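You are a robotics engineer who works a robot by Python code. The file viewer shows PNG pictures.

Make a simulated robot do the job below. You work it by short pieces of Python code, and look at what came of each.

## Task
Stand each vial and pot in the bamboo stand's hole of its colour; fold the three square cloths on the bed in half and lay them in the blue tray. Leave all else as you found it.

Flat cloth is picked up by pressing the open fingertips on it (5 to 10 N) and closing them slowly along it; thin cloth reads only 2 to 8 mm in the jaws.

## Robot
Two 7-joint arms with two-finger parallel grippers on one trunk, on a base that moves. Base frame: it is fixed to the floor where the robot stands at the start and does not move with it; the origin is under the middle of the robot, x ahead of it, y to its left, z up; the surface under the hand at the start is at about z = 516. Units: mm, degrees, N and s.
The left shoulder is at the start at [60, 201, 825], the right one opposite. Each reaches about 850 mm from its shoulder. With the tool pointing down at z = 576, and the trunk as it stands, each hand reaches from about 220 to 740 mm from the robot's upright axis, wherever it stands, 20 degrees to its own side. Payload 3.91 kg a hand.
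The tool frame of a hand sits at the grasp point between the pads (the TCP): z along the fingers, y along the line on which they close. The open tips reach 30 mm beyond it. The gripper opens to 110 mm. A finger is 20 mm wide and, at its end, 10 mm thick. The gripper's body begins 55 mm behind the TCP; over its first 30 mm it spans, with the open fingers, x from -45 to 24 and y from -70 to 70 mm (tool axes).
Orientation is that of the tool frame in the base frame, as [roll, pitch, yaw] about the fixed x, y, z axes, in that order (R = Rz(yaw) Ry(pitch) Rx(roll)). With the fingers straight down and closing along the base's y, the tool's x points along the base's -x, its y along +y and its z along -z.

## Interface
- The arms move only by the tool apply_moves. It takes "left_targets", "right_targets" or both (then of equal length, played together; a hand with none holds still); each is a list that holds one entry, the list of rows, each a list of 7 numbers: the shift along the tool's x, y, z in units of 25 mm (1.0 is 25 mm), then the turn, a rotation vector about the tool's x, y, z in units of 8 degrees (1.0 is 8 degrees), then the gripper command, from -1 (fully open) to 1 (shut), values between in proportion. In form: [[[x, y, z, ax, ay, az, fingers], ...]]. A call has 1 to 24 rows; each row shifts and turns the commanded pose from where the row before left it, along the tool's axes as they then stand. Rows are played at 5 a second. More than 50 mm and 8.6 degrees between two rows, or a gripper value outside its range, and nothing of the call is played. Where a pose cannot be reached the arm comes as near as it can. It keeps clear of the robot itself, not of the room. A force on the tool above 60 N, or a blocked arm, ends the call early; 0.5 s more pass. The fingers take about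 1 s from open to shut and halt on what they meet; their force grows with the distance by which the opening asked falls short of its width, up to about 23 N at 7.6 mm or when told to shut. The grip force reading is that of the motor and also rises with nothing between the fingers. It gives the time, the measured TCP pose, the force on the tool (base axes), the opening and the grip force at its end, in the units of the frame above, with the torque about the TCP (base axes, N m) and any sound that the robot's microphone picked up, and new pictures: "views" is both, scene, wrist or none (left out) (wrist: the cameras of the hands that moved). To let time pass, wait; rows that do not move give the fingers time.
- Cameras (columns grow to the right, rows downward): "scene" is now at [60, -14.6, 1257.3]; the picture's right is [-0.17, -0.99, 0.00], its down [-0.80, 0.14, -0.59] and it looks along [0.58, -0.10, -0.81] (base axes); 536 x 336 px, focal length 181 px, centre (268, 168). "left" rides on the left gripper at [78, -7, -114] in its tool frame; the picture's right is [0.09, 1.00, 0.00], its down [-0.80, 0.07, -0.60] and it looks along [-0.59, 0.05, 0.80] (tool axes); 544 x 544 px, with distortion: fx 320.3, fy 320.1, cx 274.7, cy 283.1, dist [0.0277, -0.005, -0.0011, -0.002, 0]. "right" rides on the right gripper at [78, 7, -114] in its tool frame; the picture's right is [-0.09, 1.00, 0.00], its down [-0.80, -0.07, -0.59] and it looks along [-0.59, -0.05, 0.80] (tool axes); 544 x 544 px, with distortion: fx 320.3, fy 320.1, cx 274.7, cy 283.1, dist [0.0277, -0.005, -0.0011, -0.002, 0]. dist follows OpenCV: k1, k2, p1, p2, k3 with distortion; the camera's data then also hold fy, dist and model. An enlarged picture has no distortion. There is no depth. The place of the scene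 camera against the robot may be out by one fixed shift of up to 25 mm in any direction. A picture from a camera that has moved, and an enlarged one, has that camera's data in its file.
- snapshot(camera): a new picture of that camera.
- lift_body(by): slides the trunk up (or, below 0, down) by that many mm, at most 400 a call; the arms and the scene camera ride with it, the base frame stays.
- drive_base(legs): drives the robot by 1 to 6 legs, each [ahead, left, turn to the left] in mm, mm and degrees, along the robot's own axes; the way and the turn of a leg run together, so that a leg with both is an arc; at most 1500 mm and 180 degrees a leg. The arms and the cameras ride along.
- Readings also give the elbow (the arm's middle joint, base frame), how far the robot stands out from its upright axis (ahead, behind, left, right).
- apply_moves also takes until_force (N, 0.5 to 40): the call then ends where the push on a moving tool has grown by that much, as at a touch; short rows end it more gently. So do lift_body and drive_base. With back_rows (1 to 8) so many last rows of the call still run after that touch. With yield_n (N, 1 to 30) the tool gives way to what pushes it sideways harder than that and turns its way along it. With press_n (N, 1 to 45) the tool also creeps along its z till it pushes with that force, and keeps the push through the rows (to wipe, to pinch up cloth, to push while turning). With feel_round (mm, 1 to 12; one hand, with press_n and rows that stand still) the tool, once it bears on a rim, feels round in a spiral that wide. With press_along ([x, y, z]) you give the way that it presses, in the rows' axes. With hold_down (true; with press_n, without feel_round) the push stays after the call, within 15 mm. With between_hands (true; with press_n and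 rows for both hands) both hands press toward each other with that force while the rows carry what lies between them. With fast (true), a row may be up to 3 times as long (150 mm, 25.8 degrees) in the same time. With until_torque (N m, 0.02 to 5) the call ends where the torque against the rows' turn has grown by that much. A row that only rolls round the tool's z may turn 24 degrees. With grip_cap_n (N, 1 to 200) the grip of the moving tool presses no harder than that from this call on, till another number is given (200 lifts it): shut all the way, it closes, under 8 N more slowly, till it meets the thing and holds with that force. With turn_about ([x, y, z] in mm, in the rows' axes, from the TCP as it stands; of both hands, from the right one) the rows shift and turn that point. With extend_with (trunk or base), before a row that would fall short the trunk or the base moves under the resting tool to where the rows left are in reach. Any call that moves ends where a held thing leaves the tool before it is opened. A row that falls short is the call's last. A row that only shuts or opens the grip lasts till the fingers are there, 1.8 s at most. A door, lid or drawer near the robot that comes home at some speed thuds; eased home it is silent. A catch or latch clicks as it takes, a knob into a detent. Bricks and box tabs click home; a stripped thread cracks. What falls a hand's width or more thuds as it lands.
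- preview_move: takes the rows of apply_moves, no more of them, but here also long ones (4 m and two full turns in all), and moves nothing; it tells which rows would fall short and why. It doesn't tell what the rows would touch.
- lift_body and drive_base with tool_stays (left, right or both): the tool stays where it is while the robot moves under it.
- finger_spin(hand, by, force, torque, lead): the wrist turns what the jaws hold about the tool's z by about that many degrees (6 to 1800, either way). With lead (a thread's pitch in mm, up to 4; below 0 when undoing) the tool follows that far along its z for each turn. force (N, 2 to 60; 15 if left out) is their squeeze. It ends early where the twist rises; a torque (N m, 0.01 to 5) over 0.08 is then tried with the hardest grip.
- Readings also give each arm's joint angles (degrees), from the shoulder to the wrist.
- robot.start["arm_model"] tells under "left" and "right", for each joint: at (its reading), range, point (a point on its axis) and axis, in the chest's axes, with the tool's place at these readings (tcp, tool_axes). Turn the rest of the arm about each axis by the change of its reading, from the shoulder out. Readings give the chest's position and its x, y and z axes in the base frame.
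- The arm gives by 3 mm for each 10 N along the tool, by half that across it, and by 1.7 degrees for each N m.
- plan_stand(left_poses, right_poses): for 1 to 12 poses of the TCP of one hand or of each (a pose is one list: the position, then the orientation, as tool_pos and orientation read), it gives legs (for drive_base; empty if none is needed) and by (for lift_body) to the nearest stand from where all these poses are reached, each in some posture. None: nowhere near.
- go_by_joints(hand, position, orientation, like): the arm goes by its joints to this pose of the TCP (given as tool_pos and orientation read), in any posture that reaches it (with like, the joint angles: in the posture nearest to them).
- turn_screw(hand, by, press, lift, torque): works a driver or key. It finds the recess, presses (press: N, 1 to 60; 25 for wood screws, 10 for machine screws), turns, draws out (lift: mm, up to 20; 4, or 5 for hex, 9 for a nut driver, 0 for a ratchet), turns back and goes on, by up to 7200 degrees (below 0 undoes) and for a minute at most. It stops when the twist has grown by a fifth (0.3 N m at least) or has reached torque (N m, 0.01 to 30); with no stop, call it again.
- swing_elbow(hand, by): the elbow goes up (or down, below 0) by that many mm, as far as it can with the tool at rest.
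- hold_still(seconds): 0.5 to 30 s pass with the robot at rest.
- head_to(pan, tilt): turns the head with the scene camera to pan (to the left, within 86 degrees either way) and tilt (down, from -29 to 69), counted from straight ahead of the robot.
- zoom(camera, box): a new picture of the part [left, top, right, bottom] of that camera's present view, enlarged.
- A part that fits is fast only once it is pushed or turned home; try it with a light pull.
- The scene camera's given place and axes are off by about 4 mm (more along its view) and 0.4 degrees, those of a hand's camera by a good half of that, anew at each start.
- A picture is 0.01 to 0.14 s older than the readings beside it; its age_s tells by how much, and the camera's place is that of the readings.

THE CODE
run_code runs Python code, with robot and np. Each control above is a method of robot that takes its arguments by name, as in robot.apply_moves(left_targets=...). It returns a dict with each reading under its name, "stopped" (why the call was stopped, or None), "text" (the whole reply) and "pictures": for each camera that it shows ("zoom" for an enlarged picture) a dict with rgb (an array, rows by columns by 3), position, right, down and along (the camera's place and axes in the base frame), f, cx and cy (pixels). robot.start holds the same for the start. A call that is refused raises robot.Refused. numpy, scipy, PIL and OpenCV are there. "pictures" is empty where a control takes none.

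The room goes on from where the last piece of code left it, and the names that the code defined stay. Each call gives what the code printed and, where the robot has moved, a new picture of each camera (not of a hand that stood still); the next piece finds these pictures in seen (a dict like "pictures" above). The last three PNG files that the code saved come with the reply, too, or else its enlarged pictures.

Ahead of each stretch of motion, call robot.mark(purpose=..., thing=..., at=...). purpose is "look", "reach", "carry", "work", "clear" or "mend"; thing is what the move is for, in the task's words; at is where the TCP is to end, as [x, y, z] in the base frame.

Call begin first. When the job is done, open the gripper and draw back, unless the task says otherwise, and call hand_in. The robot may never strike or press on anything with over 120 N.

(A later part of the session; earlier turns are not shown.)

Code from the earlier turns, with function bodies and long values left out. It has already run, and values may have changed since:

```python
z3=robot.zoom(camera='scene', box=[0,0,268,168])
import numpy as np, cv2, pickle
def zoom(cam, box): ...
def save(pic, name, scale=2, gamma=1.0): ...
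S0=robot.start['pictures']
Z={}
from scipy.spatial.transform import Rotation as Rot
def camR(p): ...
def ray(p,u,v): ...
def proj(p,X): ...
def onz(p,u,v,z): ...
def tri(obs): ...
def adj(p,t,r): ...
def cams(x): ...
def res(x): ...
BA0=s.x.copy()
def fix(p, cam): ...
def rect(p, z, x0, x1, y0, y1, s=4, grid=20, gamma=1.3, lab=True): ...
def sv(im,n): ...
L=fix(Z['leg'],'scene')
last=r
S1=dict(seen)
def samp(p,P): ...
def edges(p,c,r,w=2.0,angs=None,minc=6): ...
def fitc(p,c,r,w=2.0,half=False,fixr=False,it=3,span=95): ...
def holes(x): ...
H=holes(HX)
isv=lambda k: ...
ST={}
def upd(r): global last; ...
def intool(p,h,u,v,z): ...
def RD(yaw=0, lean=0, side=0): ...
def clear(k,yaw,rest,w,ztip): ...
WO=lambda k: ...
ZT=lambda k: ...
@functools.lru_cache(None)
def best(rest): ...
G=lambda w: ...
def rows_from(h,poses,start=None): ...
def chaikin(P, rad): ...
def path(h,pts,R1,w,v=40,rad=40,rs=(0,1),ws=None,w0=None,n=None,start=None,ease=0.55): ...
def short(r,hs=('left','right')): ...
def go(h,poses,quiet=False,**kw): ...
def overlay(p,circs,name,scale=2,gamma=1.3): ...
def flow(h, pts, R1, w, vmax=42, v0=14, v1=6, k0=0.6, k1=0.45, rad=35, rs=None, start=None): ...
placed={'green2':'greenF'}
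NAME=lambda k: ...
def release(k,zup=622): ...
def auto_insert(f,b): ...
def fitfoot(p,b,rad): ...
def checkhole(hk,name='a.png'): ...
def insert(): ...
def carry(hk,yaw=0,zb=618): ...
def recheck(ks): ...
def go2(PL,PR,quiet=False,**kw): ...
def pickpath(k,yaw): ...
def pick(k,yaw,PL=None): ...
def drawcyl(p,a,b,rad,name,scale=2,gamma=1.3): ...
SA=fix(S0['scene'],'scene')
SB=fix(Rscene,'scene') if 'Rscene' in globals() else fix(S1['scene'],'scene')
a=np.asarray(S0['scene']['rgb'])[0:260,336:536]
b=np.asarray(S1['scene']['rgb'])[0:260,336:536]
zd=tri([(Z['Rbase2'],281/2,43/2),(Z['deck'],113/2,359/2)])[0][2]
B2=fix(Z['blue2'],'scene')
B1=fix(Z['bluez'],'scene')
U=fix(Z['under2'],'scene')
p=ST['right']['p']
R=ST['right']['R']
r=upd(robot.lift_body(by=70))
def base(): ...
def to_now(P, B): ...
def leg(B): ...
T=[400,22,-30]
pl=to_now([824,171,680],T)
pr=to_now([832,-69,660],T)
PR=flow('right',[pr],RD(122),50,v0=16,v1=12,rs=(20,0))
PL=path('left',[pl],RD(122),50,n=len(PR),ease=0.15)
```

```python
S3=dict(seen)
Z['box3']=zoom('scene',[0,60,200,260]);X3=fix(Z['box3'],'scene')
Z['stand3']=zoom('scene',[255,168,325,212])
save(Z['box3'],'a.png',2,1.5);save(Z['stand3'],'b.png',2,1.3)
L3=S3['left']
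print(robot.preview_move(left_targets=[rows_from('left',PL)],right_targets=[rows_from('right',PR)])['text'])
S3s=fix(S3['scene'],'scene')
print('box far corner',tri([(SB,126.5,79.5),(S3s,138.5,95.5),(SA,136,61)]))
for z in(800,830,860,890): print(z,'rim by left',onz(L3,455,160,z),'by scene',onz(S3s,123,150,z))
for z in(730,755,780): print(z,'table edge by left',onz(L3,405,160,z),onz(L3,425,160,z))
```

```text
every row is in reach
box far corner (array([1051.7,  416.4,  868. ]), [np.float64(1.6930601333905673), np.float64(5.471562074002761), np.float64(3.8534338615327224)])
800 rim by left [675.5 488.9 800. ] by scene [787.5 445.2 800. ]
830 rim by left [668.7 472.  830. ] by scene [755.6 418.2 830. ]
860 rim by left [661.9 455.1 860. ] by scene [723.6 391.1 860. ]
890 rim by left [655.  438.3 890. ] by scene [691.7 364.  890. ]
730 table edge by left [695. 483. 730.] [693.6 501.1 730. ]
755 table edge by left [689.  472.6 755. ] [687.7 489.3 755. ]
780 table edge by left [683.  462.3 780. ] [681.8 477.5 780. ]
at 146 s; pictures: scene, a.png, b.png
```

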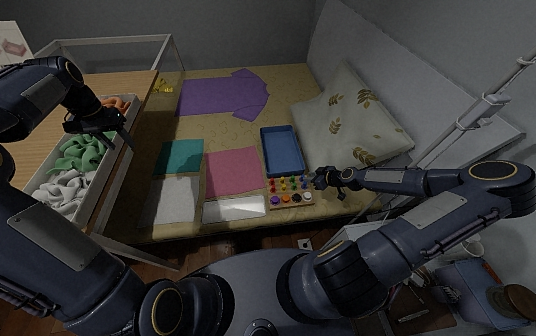

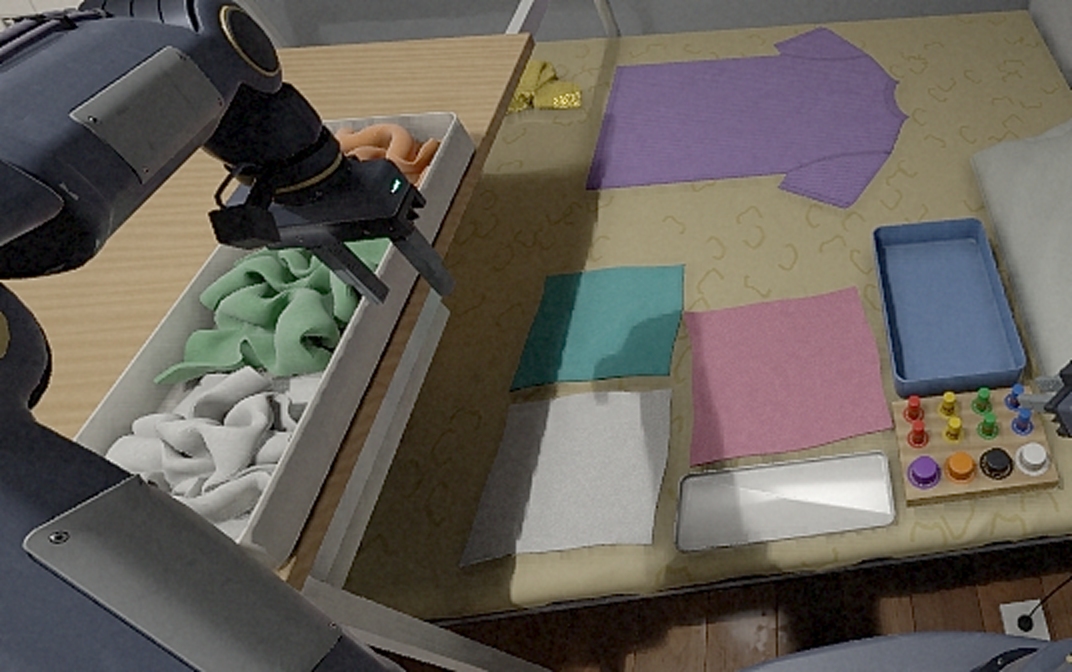

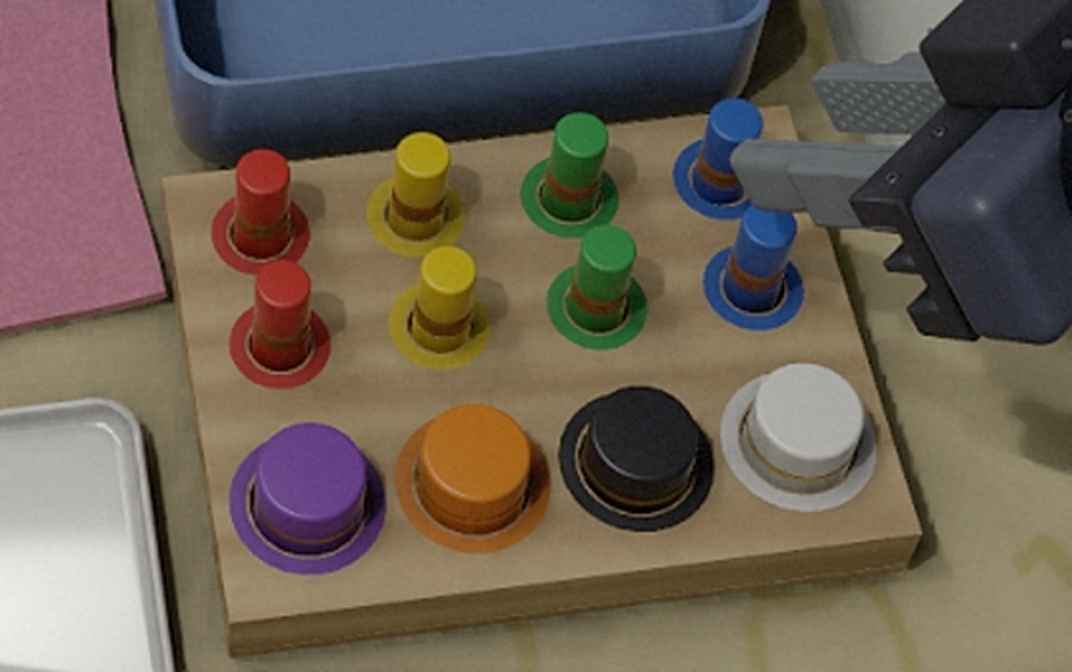

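```python
z3p=fix(z3['pictures']['zoom'],'scene')
print('box far',tri([(z3p,271,122),(X3,455/2,113/2)]),'table far',tri([(z3p,314,90),(X3,531/2,33/2)]))
print('box near',tri([(L,178/2,152/2),(X3,245/2,545/2)]),'table near',tri([(L,240/2,250/2),(X3,283/2,580/2)]))
robot.mark(purpose='reach',thing='pink cloth',at=[832,-69,552])
r=go2(PL,PR);print(r['left_elbow'],r['right_elbow'],r['left_joint angles'],r['right_joint angles'],r['chest position'])
```

```text
box far (array([1100.6,  444.7,  849.5]), [np.float64(0.0010850644801089966), np.float64(0.0010850644801336012)]) table far (array([1445.5,  428.4,  794.5]), [np.float64(0.7911464986595802), np.float64(0.7911464986594794)])
box near (array([477.6, 455.8, 855. ]), [np.float64(1.7726144903948566), np.float64(1.7726144903947936)]) table near (array([483.6, 496.6, 765.8]), [np.float64(0.7538461869514401), np.float64(0.7538461869514648)])
left [459.9, 342.1, 680.5] [179.8, 0.0, -57.6] F [0.3, 0.3, 0.2] w 49.9 g 0.0
right [588.9, 138.8, 660.4] [-179.9, -0.1, -58.1] F [0.0, 0.0, 0.0] w 49.9 g 0.1
 t 149.8 stopped None ["left joints allow a turn about the tool's z of: [320.0, -140.0]", "right joints allow a turn about the tool's z of: [280.0, -130.0]"]
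[374.0, 304.0, 1185.0] [461.0, -44.0, 1086.0] [-1.0, 25.3, -36.4, 131.3, -7.7, 17.4, 98.2] [-42.6, 68.4, -2.8, 81.2, -17.8, 45.1, -66.4] [171.2, 1.1, 896.4]
at 150 s; pictures: scene, right, left
```

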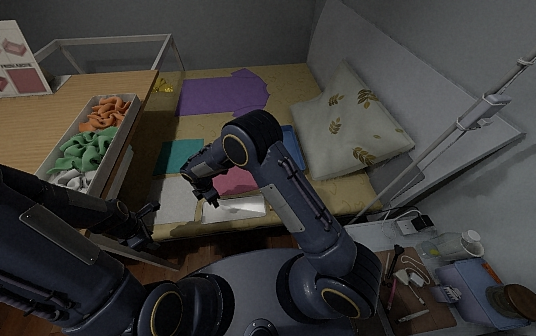

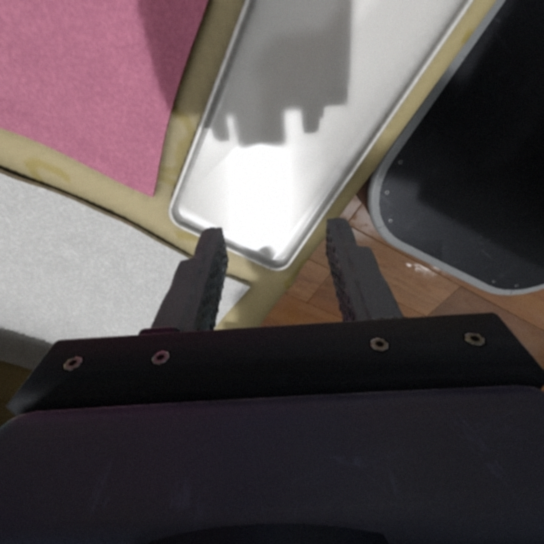

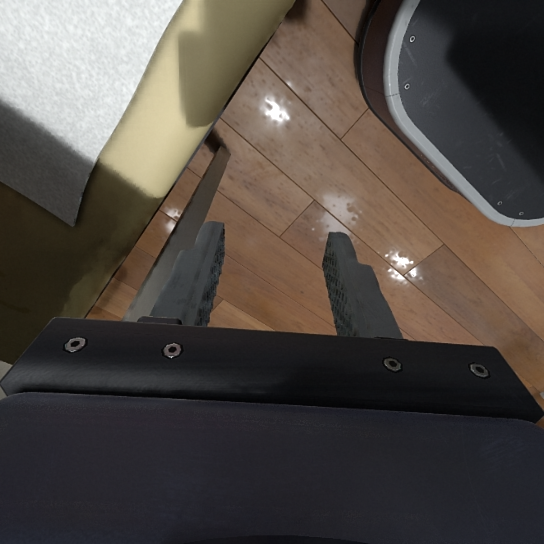

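```python
r=upd(robot.drive_base(legs=[leg(T)]));short(r);print(r['robot x, y, heading'],r['left_elbow'],r['right_elbow'],r['chest position'],r['stands out'])
```

```text
left [823.3, 174.0, 680.6] [179.8, 0.0, -87.8] F [0.5, 0.2, -0.1] w 49.9 g 0.0
right [833.6, -67.1, 660.3] [-179.9, -0.1, -88.1] F [-0.1, -0.2, 0.1] w 49.9 g 0.1
 t 151.9 stopped None []
[394.6, 22.4, -30.1] [730.0, 184.0, 1185.0] [631.0, -162.0, 1086.0] [403.1, 22.2, 896.3] [480.0, 290.0, 390.0, 300.0]
at 152 s; pictures: scene, right, left
```

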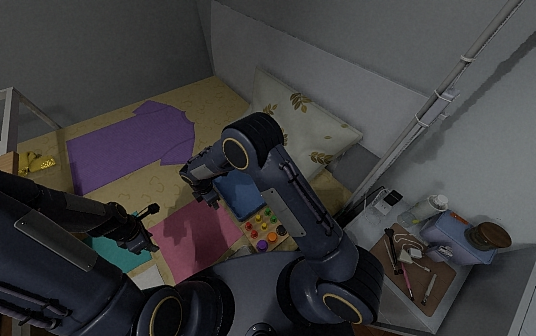

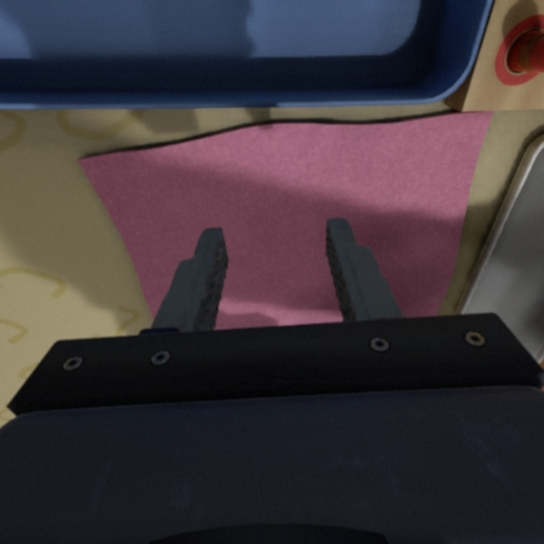

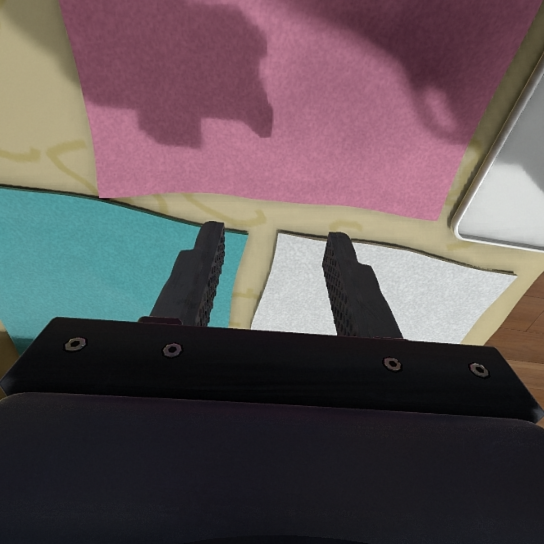

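```python
def fixs(p):
    Rz=Rot.from_euler('z',base()[2],degrees=True);return adj(p,Rz.apply(BA0[0:3]),Rz.apply(BA0[3:6]))
print([onz(seen['right'],*uv,521) for uv in[(80,158),(491,113),(280,122)]]);print([onz(seen['left'],*uv,521) for uv in[(100,198),(438,220),(270,199)]])
def pair(c,yaw,sep,z,leanL=0,leanR=0,w=0):
    # c: middle of the two pinches (at the fingertips), z: height of the tips
    u=np.array([np.cos(np.radians(yaw)),np.sin(np.radians(yaw)),0]);c=np.array([c[0],c[1],z],float)
    RL,RR=RD(yaw,leanL),RD(yaw,leanR)
    return (c+u*sep/2-RL.apply([0,0,30]),RL,w),(c-u*sep/2-RR.apply([0,0,30]),RR,w)
def pairs(keys,vmax=35,amax=7.5):
    # keys: rows of [cx,cy,yaw,sep,z,leanL,leanR]; rounded corners; steps limited for either hand
    K=np.array(keys,float);Wt=np.array([1,1,2.1,0.5,1,1,1]);C=chaikin(K*Wt,45)/Wt
    D=[C[0]]
    for a,b in zip(C[:-1],C[1:]):
        n=max(1,int(np.linalg.norm((b-a)*Wt)/2));D+=[a+(b-a)*(i+1)/n for i in range(n)]
    D=np.array(D);PP=[pair(d[:2],d[2],d[3],d[4],d[5],d[6]) for d in D]
    dt=[0]
    for i in range(1,len(D)):
        dt.append(max(max(np.linalg.norm(PP[i][j][0]-PP[i-1][j][0])/vmax,(PP[i-1][j][1].inv()*PP[i][j][1]).magnitude()*57.3/amax) for j in(0,1)))
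    t=np.cumsum(dt)+np.arange(len(dt))*1e-9;N=int(np.ceil(t[-1]*1.15));u=np.arange(1,N+1)/N;u=0.75*u+0.25*(0.5-0.5*np.cos(np.pi*u))
    X=np.stack([np.interp(u*t[-1],t,D[:,k]) for k in range(7)],1);PP=[pair(d[:2],d[2],d[3],d[4],d[5],d[6]) for d in X]
    return [p[0] for p in PP],[p[1] for p in PP]
def prev2(PL,PR): 
    return robot.preview_move(left_targets=[rows_from('left',PL)],right_targets=[rows_from('right',PR)])['text']
seq=[pair((828,51),92,240,520),pair((828,51),92,240,690),pair((860,20),45,240,690,6),pair((890,-30),-2.2,240,690,12),pair((892,-150),-2.2,240,630,12),pair((892,-282),-2.2,240,580,15),pair((892,-282),-2.2,240,525,15)]
print(prev2([s[0] for s in seq],[s[1] for s in seq]))
```

```text
[array([979.8, -83. , 521. ]), array([679.9, -97.3, 521. ]), array([ 827.7, -100.5,  521. ])]
[array([970.5, 224.7, 521. ]), array([665.9, 206.8, 521. ]), array([822.6, 206. , 521. ])]
every row is in reach
at 152 s; pictures: scene
```

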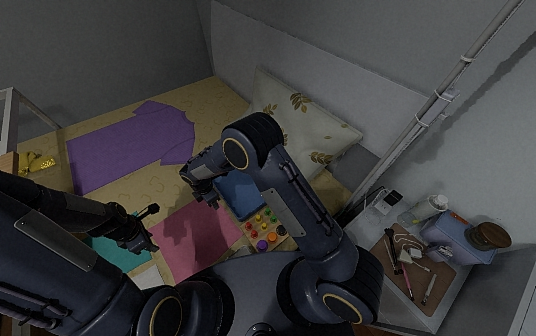

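```python
pz=zoom('right',[424,0,544,120]);f=fitc(pz,H['redF']+[-3,2,0],16.2,w=4,fixr=True);print('redF now',f['c'],f['n'],H['redF'])
print('rim',[onz(seen['right'],*uv,572) for uv in[(20,106),(250,105),(420,99)]])
pL=np.array([819.5,174,0]);pR=np.array([827,-68,0]);Rc=RD(92)
PL=flow('left',[pL+[0,0,560]],Rc,50,v0=16,v1=6);PR=flow('right',[pR+[0,0,560]],Rc,50,v0=16,v1=6)
r=go2(PL,PR)
F0={h:np.array(r[h+'_ft_force']) for h in('left','right')}
r=go2([(ST['left']['p'],Rc,50)]*5,[(ST['right']['p'],Rc,50)]*5,press_n=7)
```

```text
redF now [ 685.2 -132.   544.6] 50 [ 687.1 -133.6  544.6]
rim [array([ 970.4, -123.7,  572. ]), array([ 844.1, -118.7,  572. ]), array([ 750.7, -116.3,  572. ])]
left [819.5, 174.2, 559.9] [179.8, 0.0, -87.7] F [0.5, 0.6, 0.0] w 49.9 g 0.0
right [827.1, -67.7, 559.8] [-179.9, -0.1, -88.1] F [0.0, 0.1, -0.3] w 49.9 g 0.0
 t 153.8 stopped None ["left joints allow a turn about the tool's z of: [330.0, -170.0]", "right joints allow a turn about the tool's z of: [290.0, -130.0]"]
left [819.4, 173.7, 550.7] [-179.6, 0.0, -88.2] F [-0.3, 0.1, 1.2] w 49.9 g 0.2
right [827.2, -67.7, 549.6] [-179.9, -0.1, -88.1] F [-2.0, 0.3, 7.5] w 49.9 g 0.1
 t 155.3 stopped None ["left joints allow a turn about the tool's z of: [300.0, -170.0]", "right joints allow a turn about the tool's z of: [290.0, -130.0]"]
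at 155 s; pictures: scene, right, left, 147_zoom.png
```

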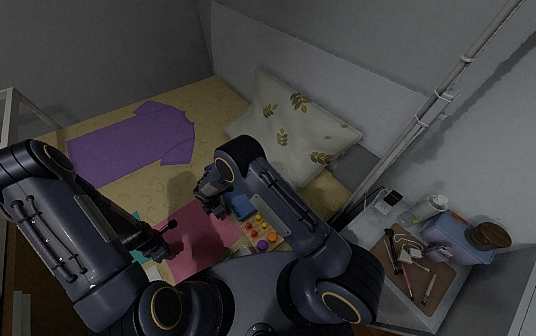

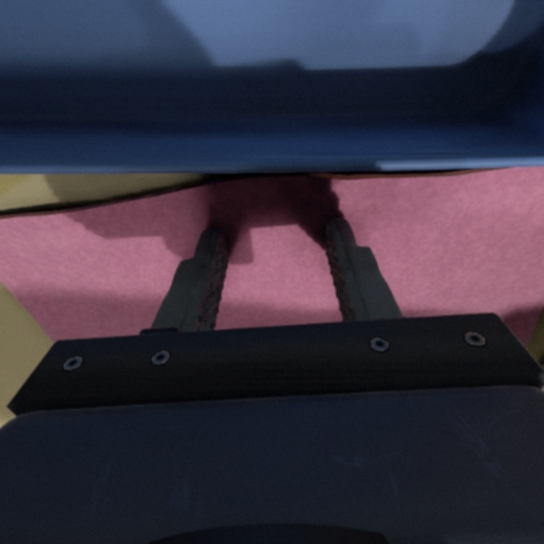

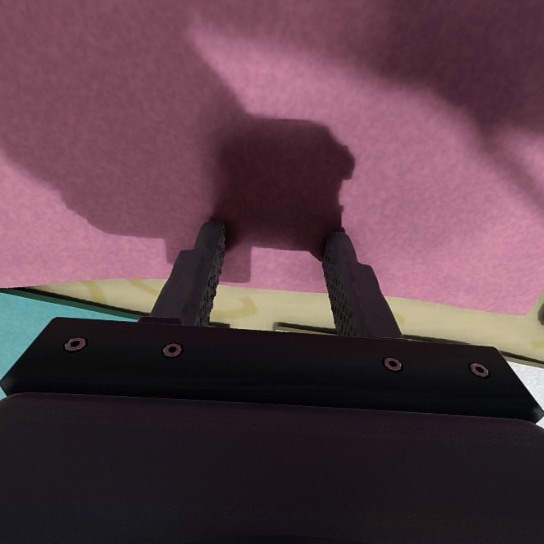

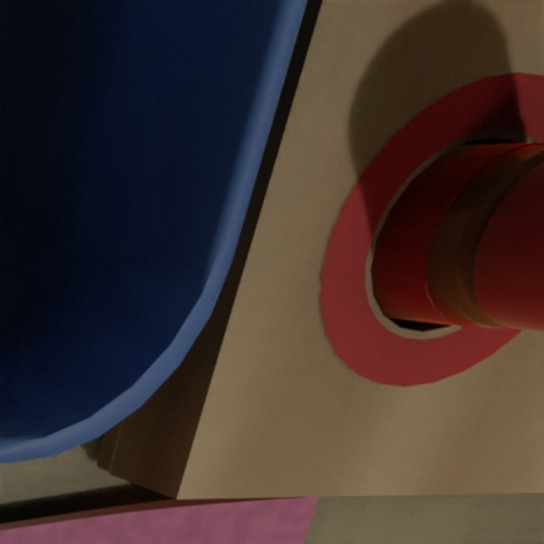

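```python
print(last['left_elbow'],last['right_elbow'],last['left_joint angles'],last['chest position'])
robot.mark(purpose='work',thing='pink cloth',at=list(map(float,ST['right']['p'])))
def still(ws): return [[[0,0,0,0,0,0,G(w)] for w in ws]]
ws=[50,50,50,50,44,38,32,26,20,14,7,0,0]
r=upd(robot.apply_moves(left_targets=still(ws),right_targets=still(ws),press_n=7));short(r)
```

```text
[845.0, 173.0, 1067.0] [668.0, -148.0, 1013.0] [18.5, 51.1, -22.4, 125.6, -2.8, -5.7, 93.2] [402.8, 22.3, 896.5]
left [819.3, 173.7, 549.5] [-179.4, 0.0, -88.4] F [1.5, 0.4, 6.0] w 5.1 g 12.1
right [827.8, -67.4, 549.6] [179.9, 0.4, -88.1] F [-0.6, 2.2, 7.1] w 8.6 g 4.6
 t 164.4 stopped None ["left joints allow a turn about the tool's z of: [290.0, -170.0]", "right joints allow a turn about the tool's z of: [290.0, -130.0]"]
at 164 s; pictures: scene, right, left
```

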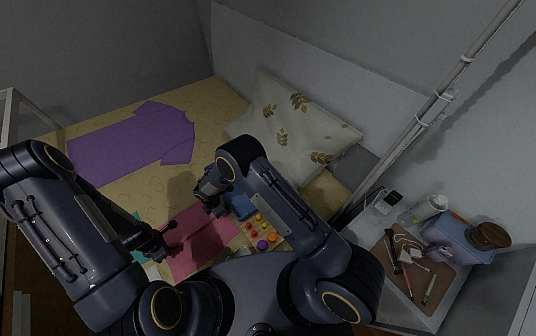

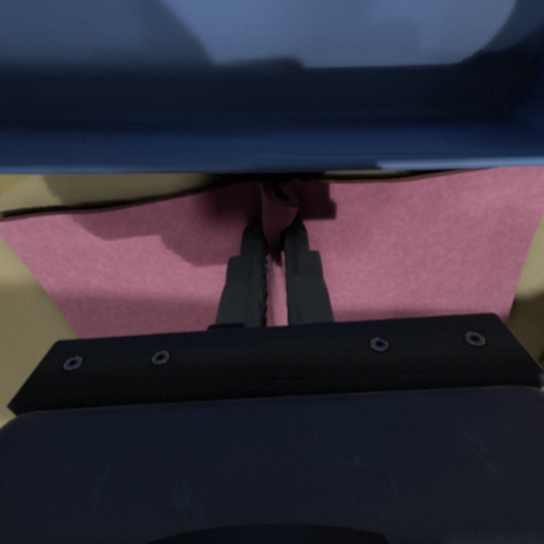

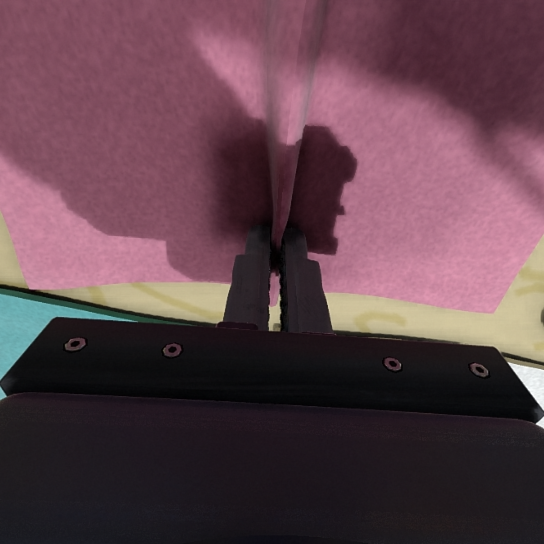

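```python
save(zoom('right',[195,150,365,320]),'a.png',2,1.6)
cL=ST['left']['p'].copy();cR=ST['right']['p'].copy()
robot.mark(purpose='work',thing='pink cloth',at=[cR[0],cR[1],715])
zs=[551,555,562,572,586,603,622,642,662,680,695,706,712,715]
PL=[([cL[0],cL[1],z],Rc,0) for z in zs];PR=[([cR[0],cR[1],z],Rc,0) for z in zs]
r=go2(PL,PR);print(r['left_elbow'],r['right_elbow'])
save(zoom('scene',[110,150,280,290]),'b.png',2,1.5)
```

```text
left [820.8, 174.0, 712.4] [179.5, 0.1, -87.8] F [0.4, 0.0, -0.1] w 5.1 g 12.4
right [826.9, -66.9, 712.3] [179.7, -0.2, -87.6] F [0.1, 0.2, -0.3] w 4.7 g 22.3
 t 167.5 stopped None ["left joints allow a turn about the tool's z of: [310.0, -140.0]", "right joints allow a turn about the tool's z of: [290.0, -130.0]"]
[694.0, 186.0, 1203.0] [610.0, -174.0, 1116.0]
at 168 s; pictures: scene, right, left, a.png, b.png
```

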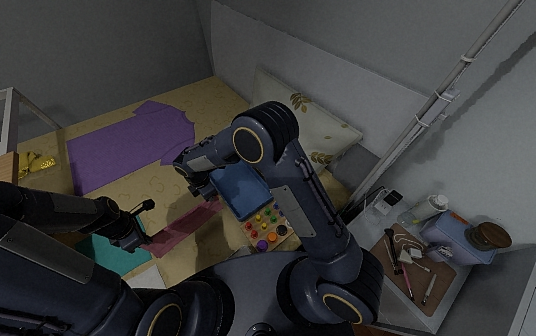

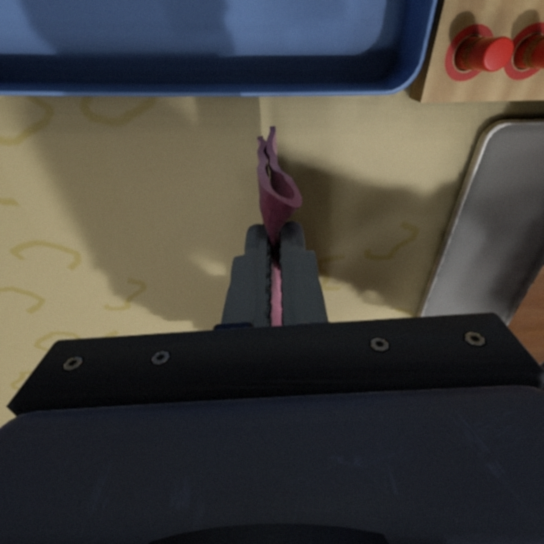

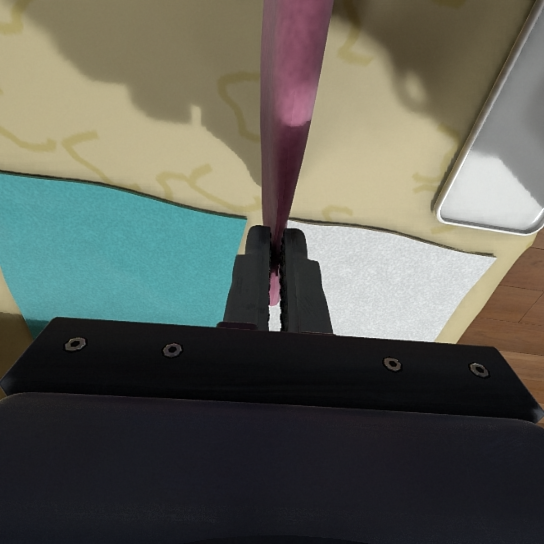

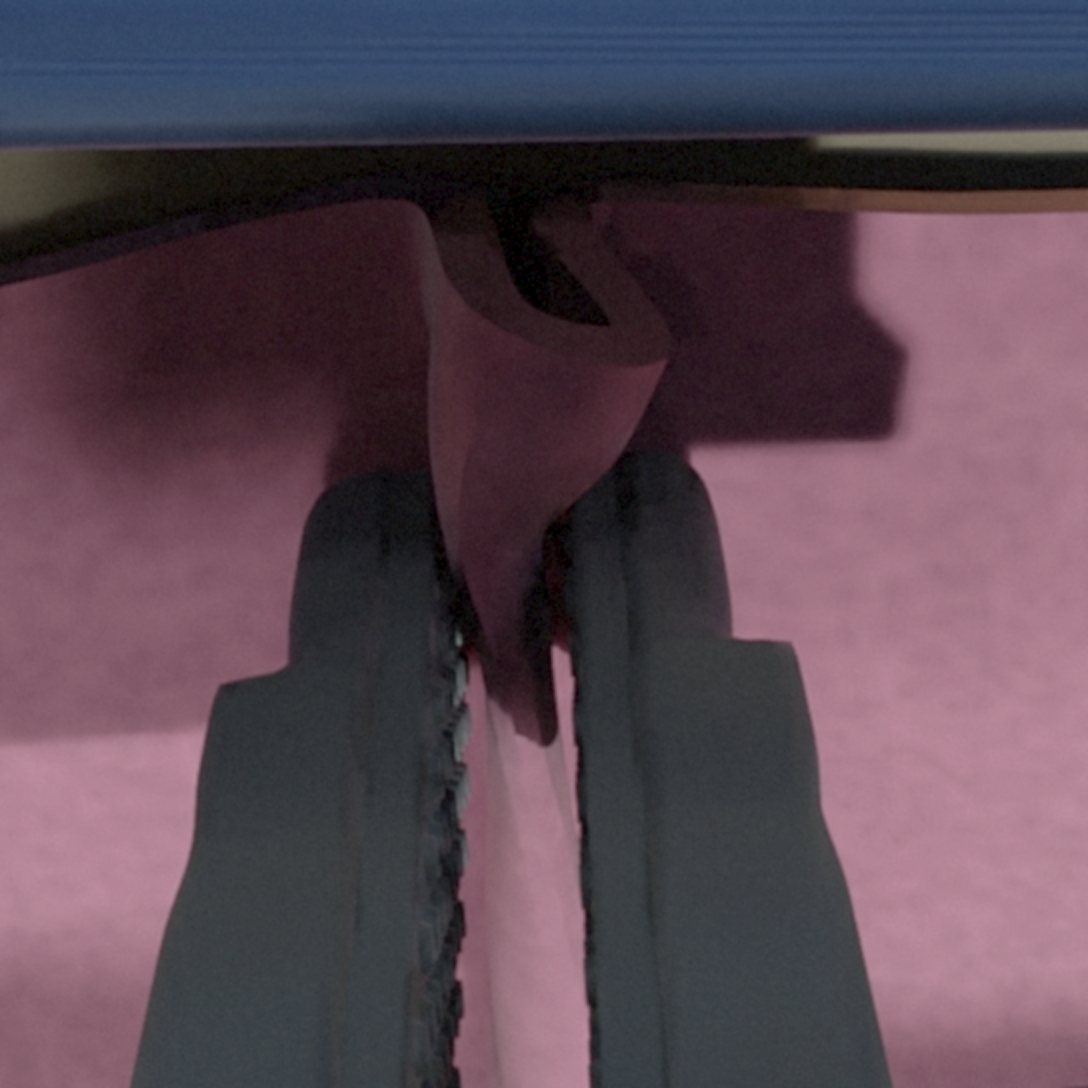

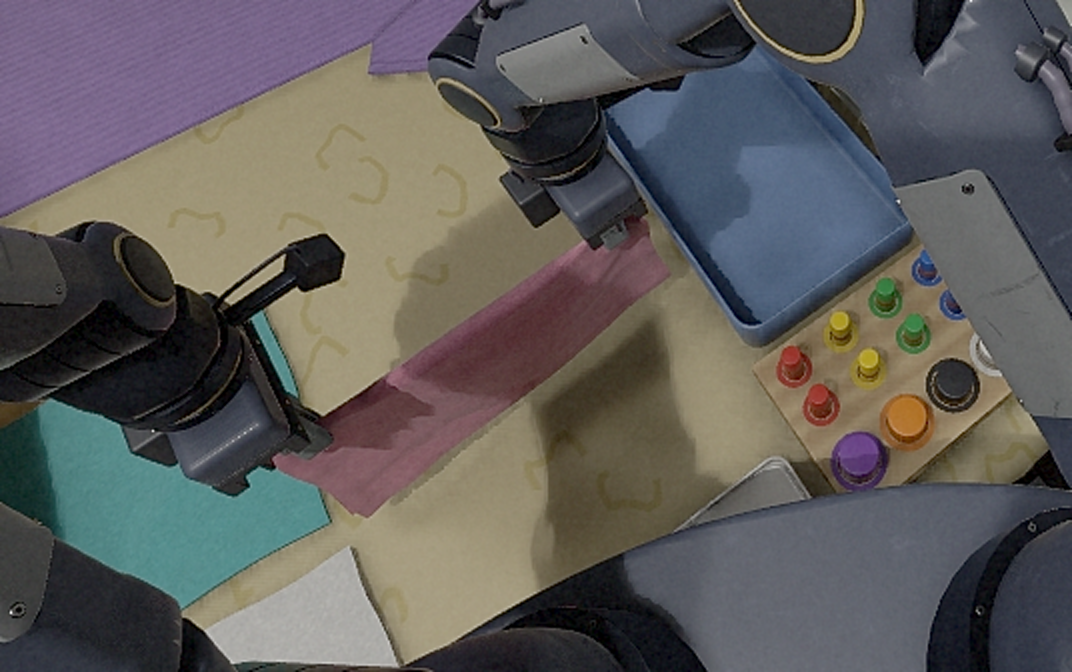

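```python
TC=np.array([897.5,-223.]);TY=-2.1
tu=np.array([np.cos(np.radians(TY)),np.sin(np.radians(TY))]);tv=np.array([-tu[1],tu[0]])
def tk(a,b,sep,z,lL,lR=0): c=TC+a*tu+b*tv;return [c[0],c[1],TY,sep,z,lL,lR]
def curkey():
    tL=ST['left']['p']+ST['left']['R'].apply([0,0,30]);tR=ST['right']['p']+ST['right']['R'].apply([0,0,30]);d=tL-tR;c=(tL+tR)/2
    yaw=np.degrees(np.arctan2(d[1],d[0]));u=d/np.linalg.norm(d[:2]);u[2]=0
    ln=[np.degrees(np.arcsin(ST[h]['R'].apply([0,0,1])@u)) for h in('left','right')]
    return [c[0],c[1],yaw,np.linalg.norm(d[:2]),c[2],*ln]
k0=curkey();print(np.round(k0,1));sep=k0[3]
PL,PR=pairs([k0,[864,22,45,sep,680,4,0],tk(-4,170,sep,668,9)])
print(len(PL),prev2(PL,PR))
robot.mark(purpose='carry',thing='pink cloth',at=[772,-270,557])
r=go2(PL,PR);print(r['left_elbow'],r['right_elbow'],r['chest position'])
```

```text
[823.6  53.5  91.5 241.1 682.4   0.1  -0.2]
15 every row is in reach
left [1015.3, -57.8, 698.2] [-180.0, 9.2, 177.6] F [-0.1, 0.3, -0.1] w 5.1 g 11.7
right [780.0, -48.0, 697.1] [-179.9, 0.0, 177.7] F [0.6, -0.1, -0.3] w 4.7 g 22.7
 t 173.1 stopped None ["left joints allow a turn about the tool's z of: [240.0, -160.0]", "right joints allow a turn about the tool's z of: [190.0, -230.0]"]
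[800.0, 85.0, 1114.0] [572.0, -84.0, 1135.0] [403.3, 21.9, 896.9]
at 173 s; pictures: scene, right, left
```

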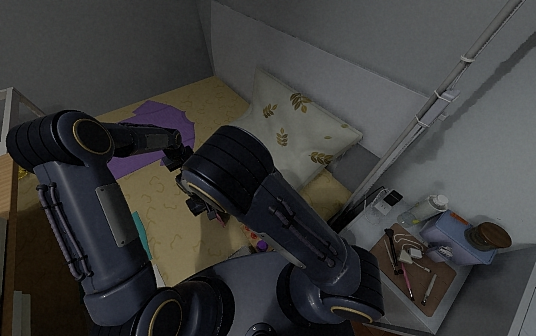

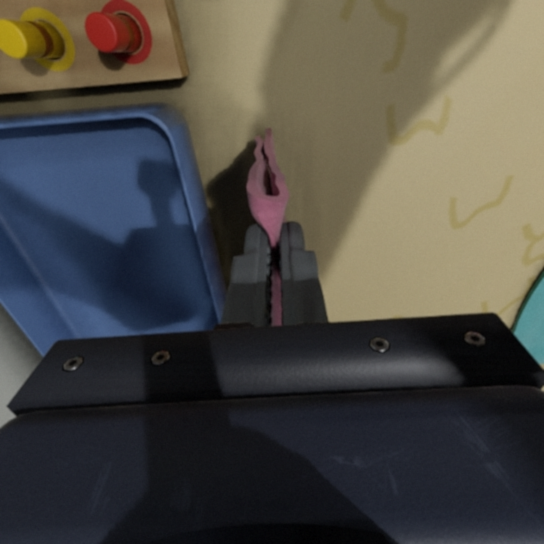

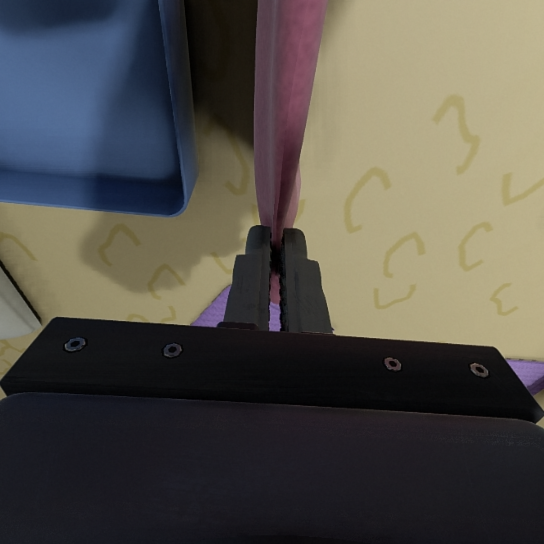

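```python
print('near corner',onz(seen['right'],267,130,536),'rim near',onz(seen['right'],80,117,572),'rim left',onz(seen['right'],200,230,572),'rim far',onz(seen['left'],100,210,572),onz(seen['left'],190,100,572))
k0=curkey();sep=k0[3]
PL,PR=pairs([k0,tk(-2,100,sep,655,11),tk(-2,50,sep,625,12),tk(-2,5,sep,590,14)],vmax=22)
print(len(PL),prev2(PL,PR))
r=go2(PL,PR);print(r['left_elbow'],r['right_elbow'],r['chest position'])
```

```text
near corner [755.4 -51.2 536. ] rim near [ 726.2 -171.6  572. ] rim left [ 816.5 -115.1  572. ] rim far [1074.7 -199.6  572. ] [ 988.3 -114.1  572. ]
10 every row is in reach
left [1009.1, -221.4, 620.0] [-179.8, 13.6, 178.2] F [-0.2, 0.4, 0.0] w 5.1 g 10.6
right [775.8, -214.1, 619.7] [-179.9, 0.1, 177.9] F [0.7, 0.0, 0.1] w 4.7 g 22.7
 t 178.2 stopped None ["left joints allow a turn about the tool's z of: [240.0, -140.0]", "right joints allow a turn about the tool's z of: [210.0, -220.0]"]
[794.0, -39.0, 1016.0] [624.0, -189.0, 1099.0] [403.2, 21.0, 896.5]
at 178 s; pictures: scene, right, left
```

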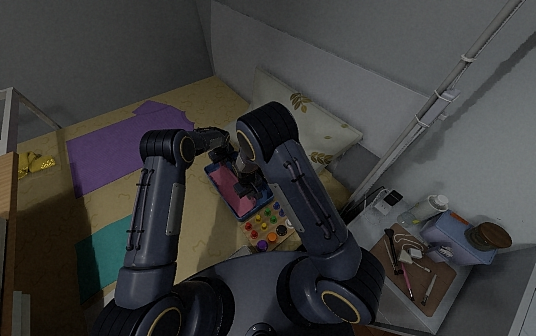

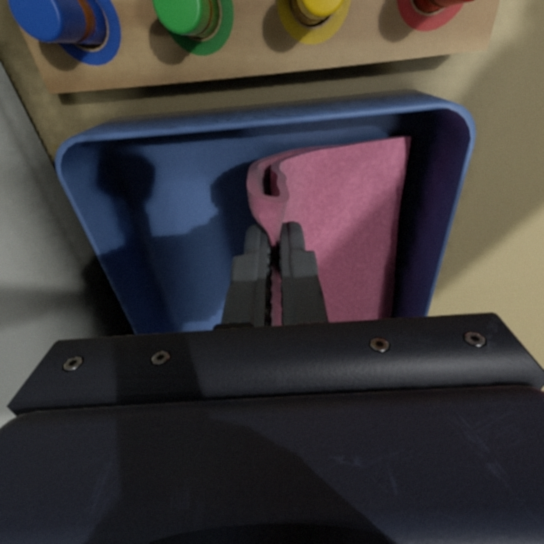

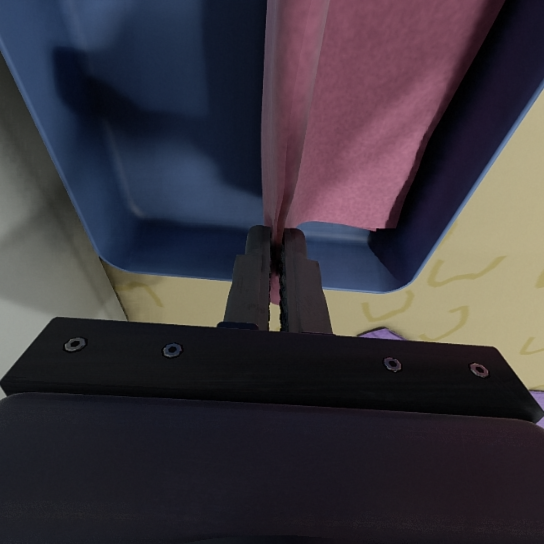

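```python
def tc(P): d=np.array(P)[:2]-TC;return np.array([d@tu,d@tv])
print('near corner',tc(onz(seen['right'],410,137,525)),'edge',tc(onz(seen['right'],396,270,525)),'far corner',tc(onz(seen['left'],395,228,525)),'edge',tc(onz(seen['left'],470,60,525)))
print('rim',tc(onz(seen['right'],455,200,572)),tc(onz(seen['right'],85,230,572)),tc(onz(seen['right'],250,118,572)),tc(onz(seen['left'],250,283,572)),tc(onz(seen['left'],470,195,572)),tc(onz(seen['left'],50,150,572)))
save(zoom('right',[225,90,465,330]),'a.png',2,1.8);save(zoom('left',[230,40,500,310]),'b.png',2,1.8)
```

```text
near corner [-147.6   88.7] edge [-49.7  94. ] far corner [157.9  98.3] edge [52.4 94.2]
rim [-125.9  100. ] [-125.8 -101.2] [-174.    -2.3] [178.2  -6.1] [ 95.9 102.3] [  93.8 -100.3]
at 178 s; pictures: a.png, b.png
```

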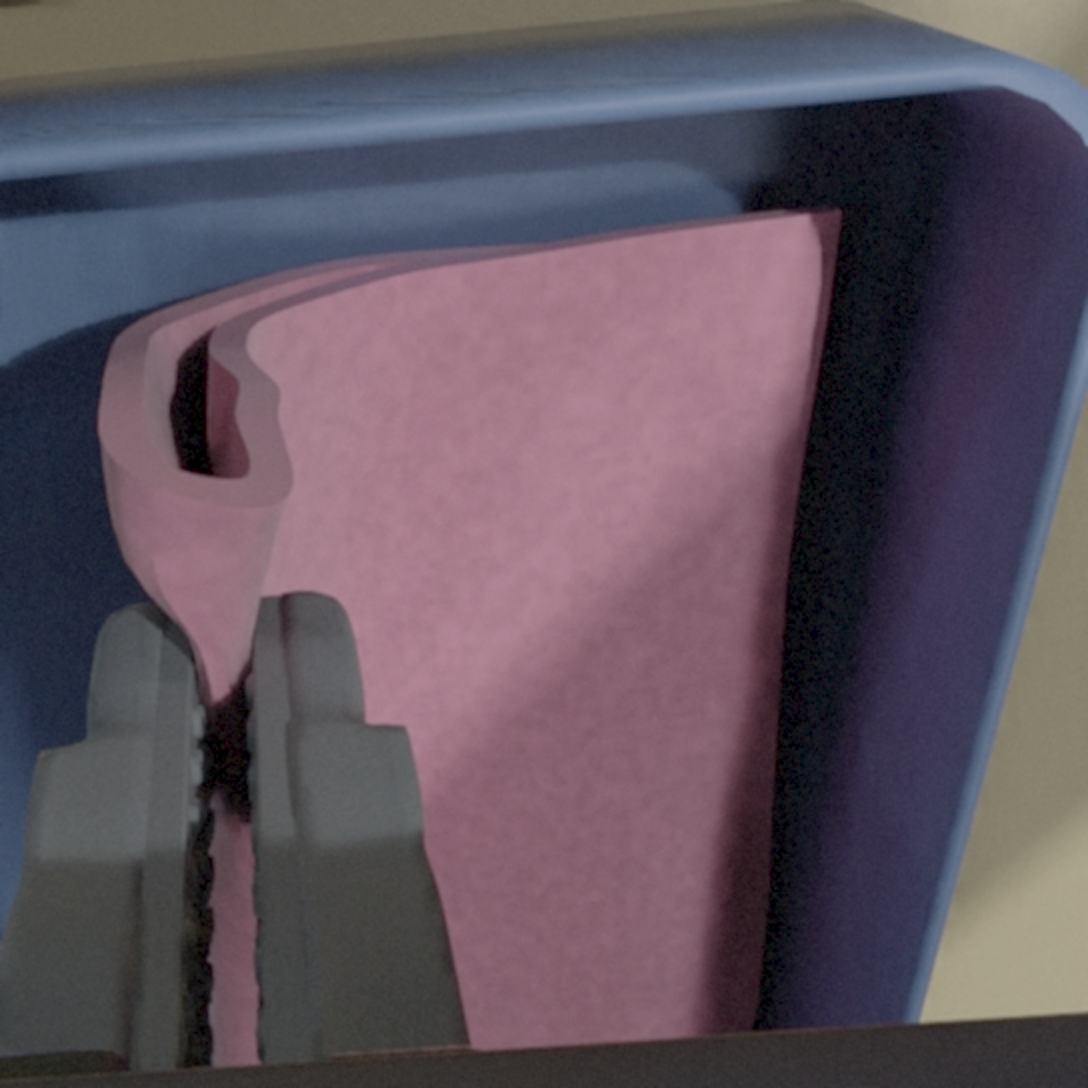

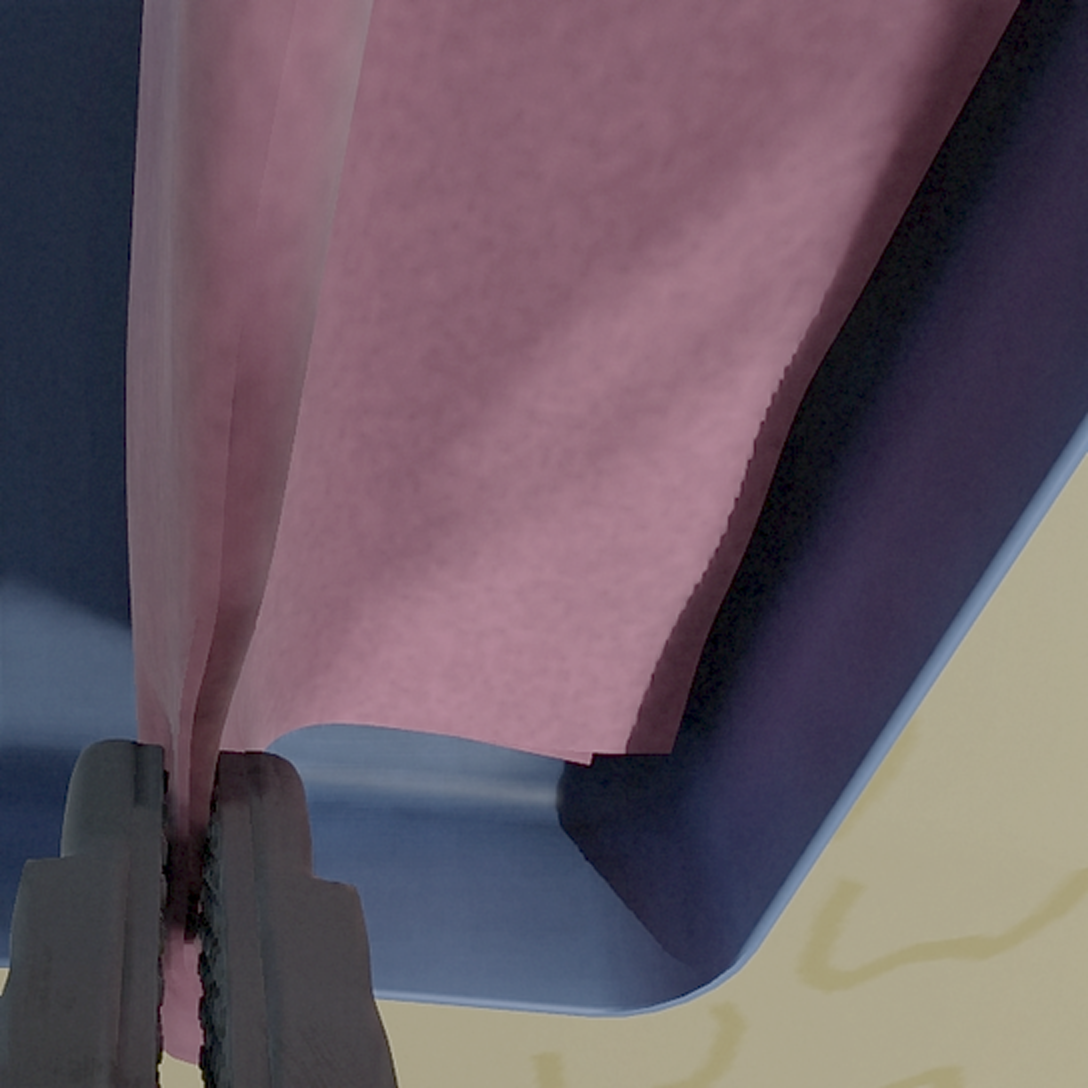

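```python
k0=curkey();sep=k0[3]
PL,PR=pairs([k0,tk(-3,-32,sep,558,15),tk(-4,-54,sep,530,16)],vmax=16)
print(len(PL),prev2(PL,PR))
r=go2(PL,PR);print(r['left_elbow'],r['right_elbow'],r['chest position'],np.round(curkey(),1))
save(zoom('right',[205,90,465,350]),'a.png',2,1.8);save(zoom('left',[210,40,510,340]),'b.png',2,1.8)
```

```text
7 every row is in reach
left [1003.6, -281.4, 559.6] [-180.0, 16.3, 178.1] F [-0.9, 0.7, 1.9] w 5.1 g 12.4
right [771.1, -272.9, 560.5] [179.6, 0.4, 178.0] F [0.9, 0.5, 1.2] w 4.7 g 22.2
 t 180.0 stopped None ["left joints allow a turn about the tool's z of: [240.0, -130.0]", "right joints allow a turn about the tool's z of: [200.0, -210.0]"]
[781.0, -80.0, 935.0] [647.0, -241.0, 1053.0] [403.0, 20.8, 896.7] [ 891.7 -277.2   -2.1  240.9  530.7   16.3    0.4]
at 180 s; pictures: scene, right, left, a.png, b.png
```

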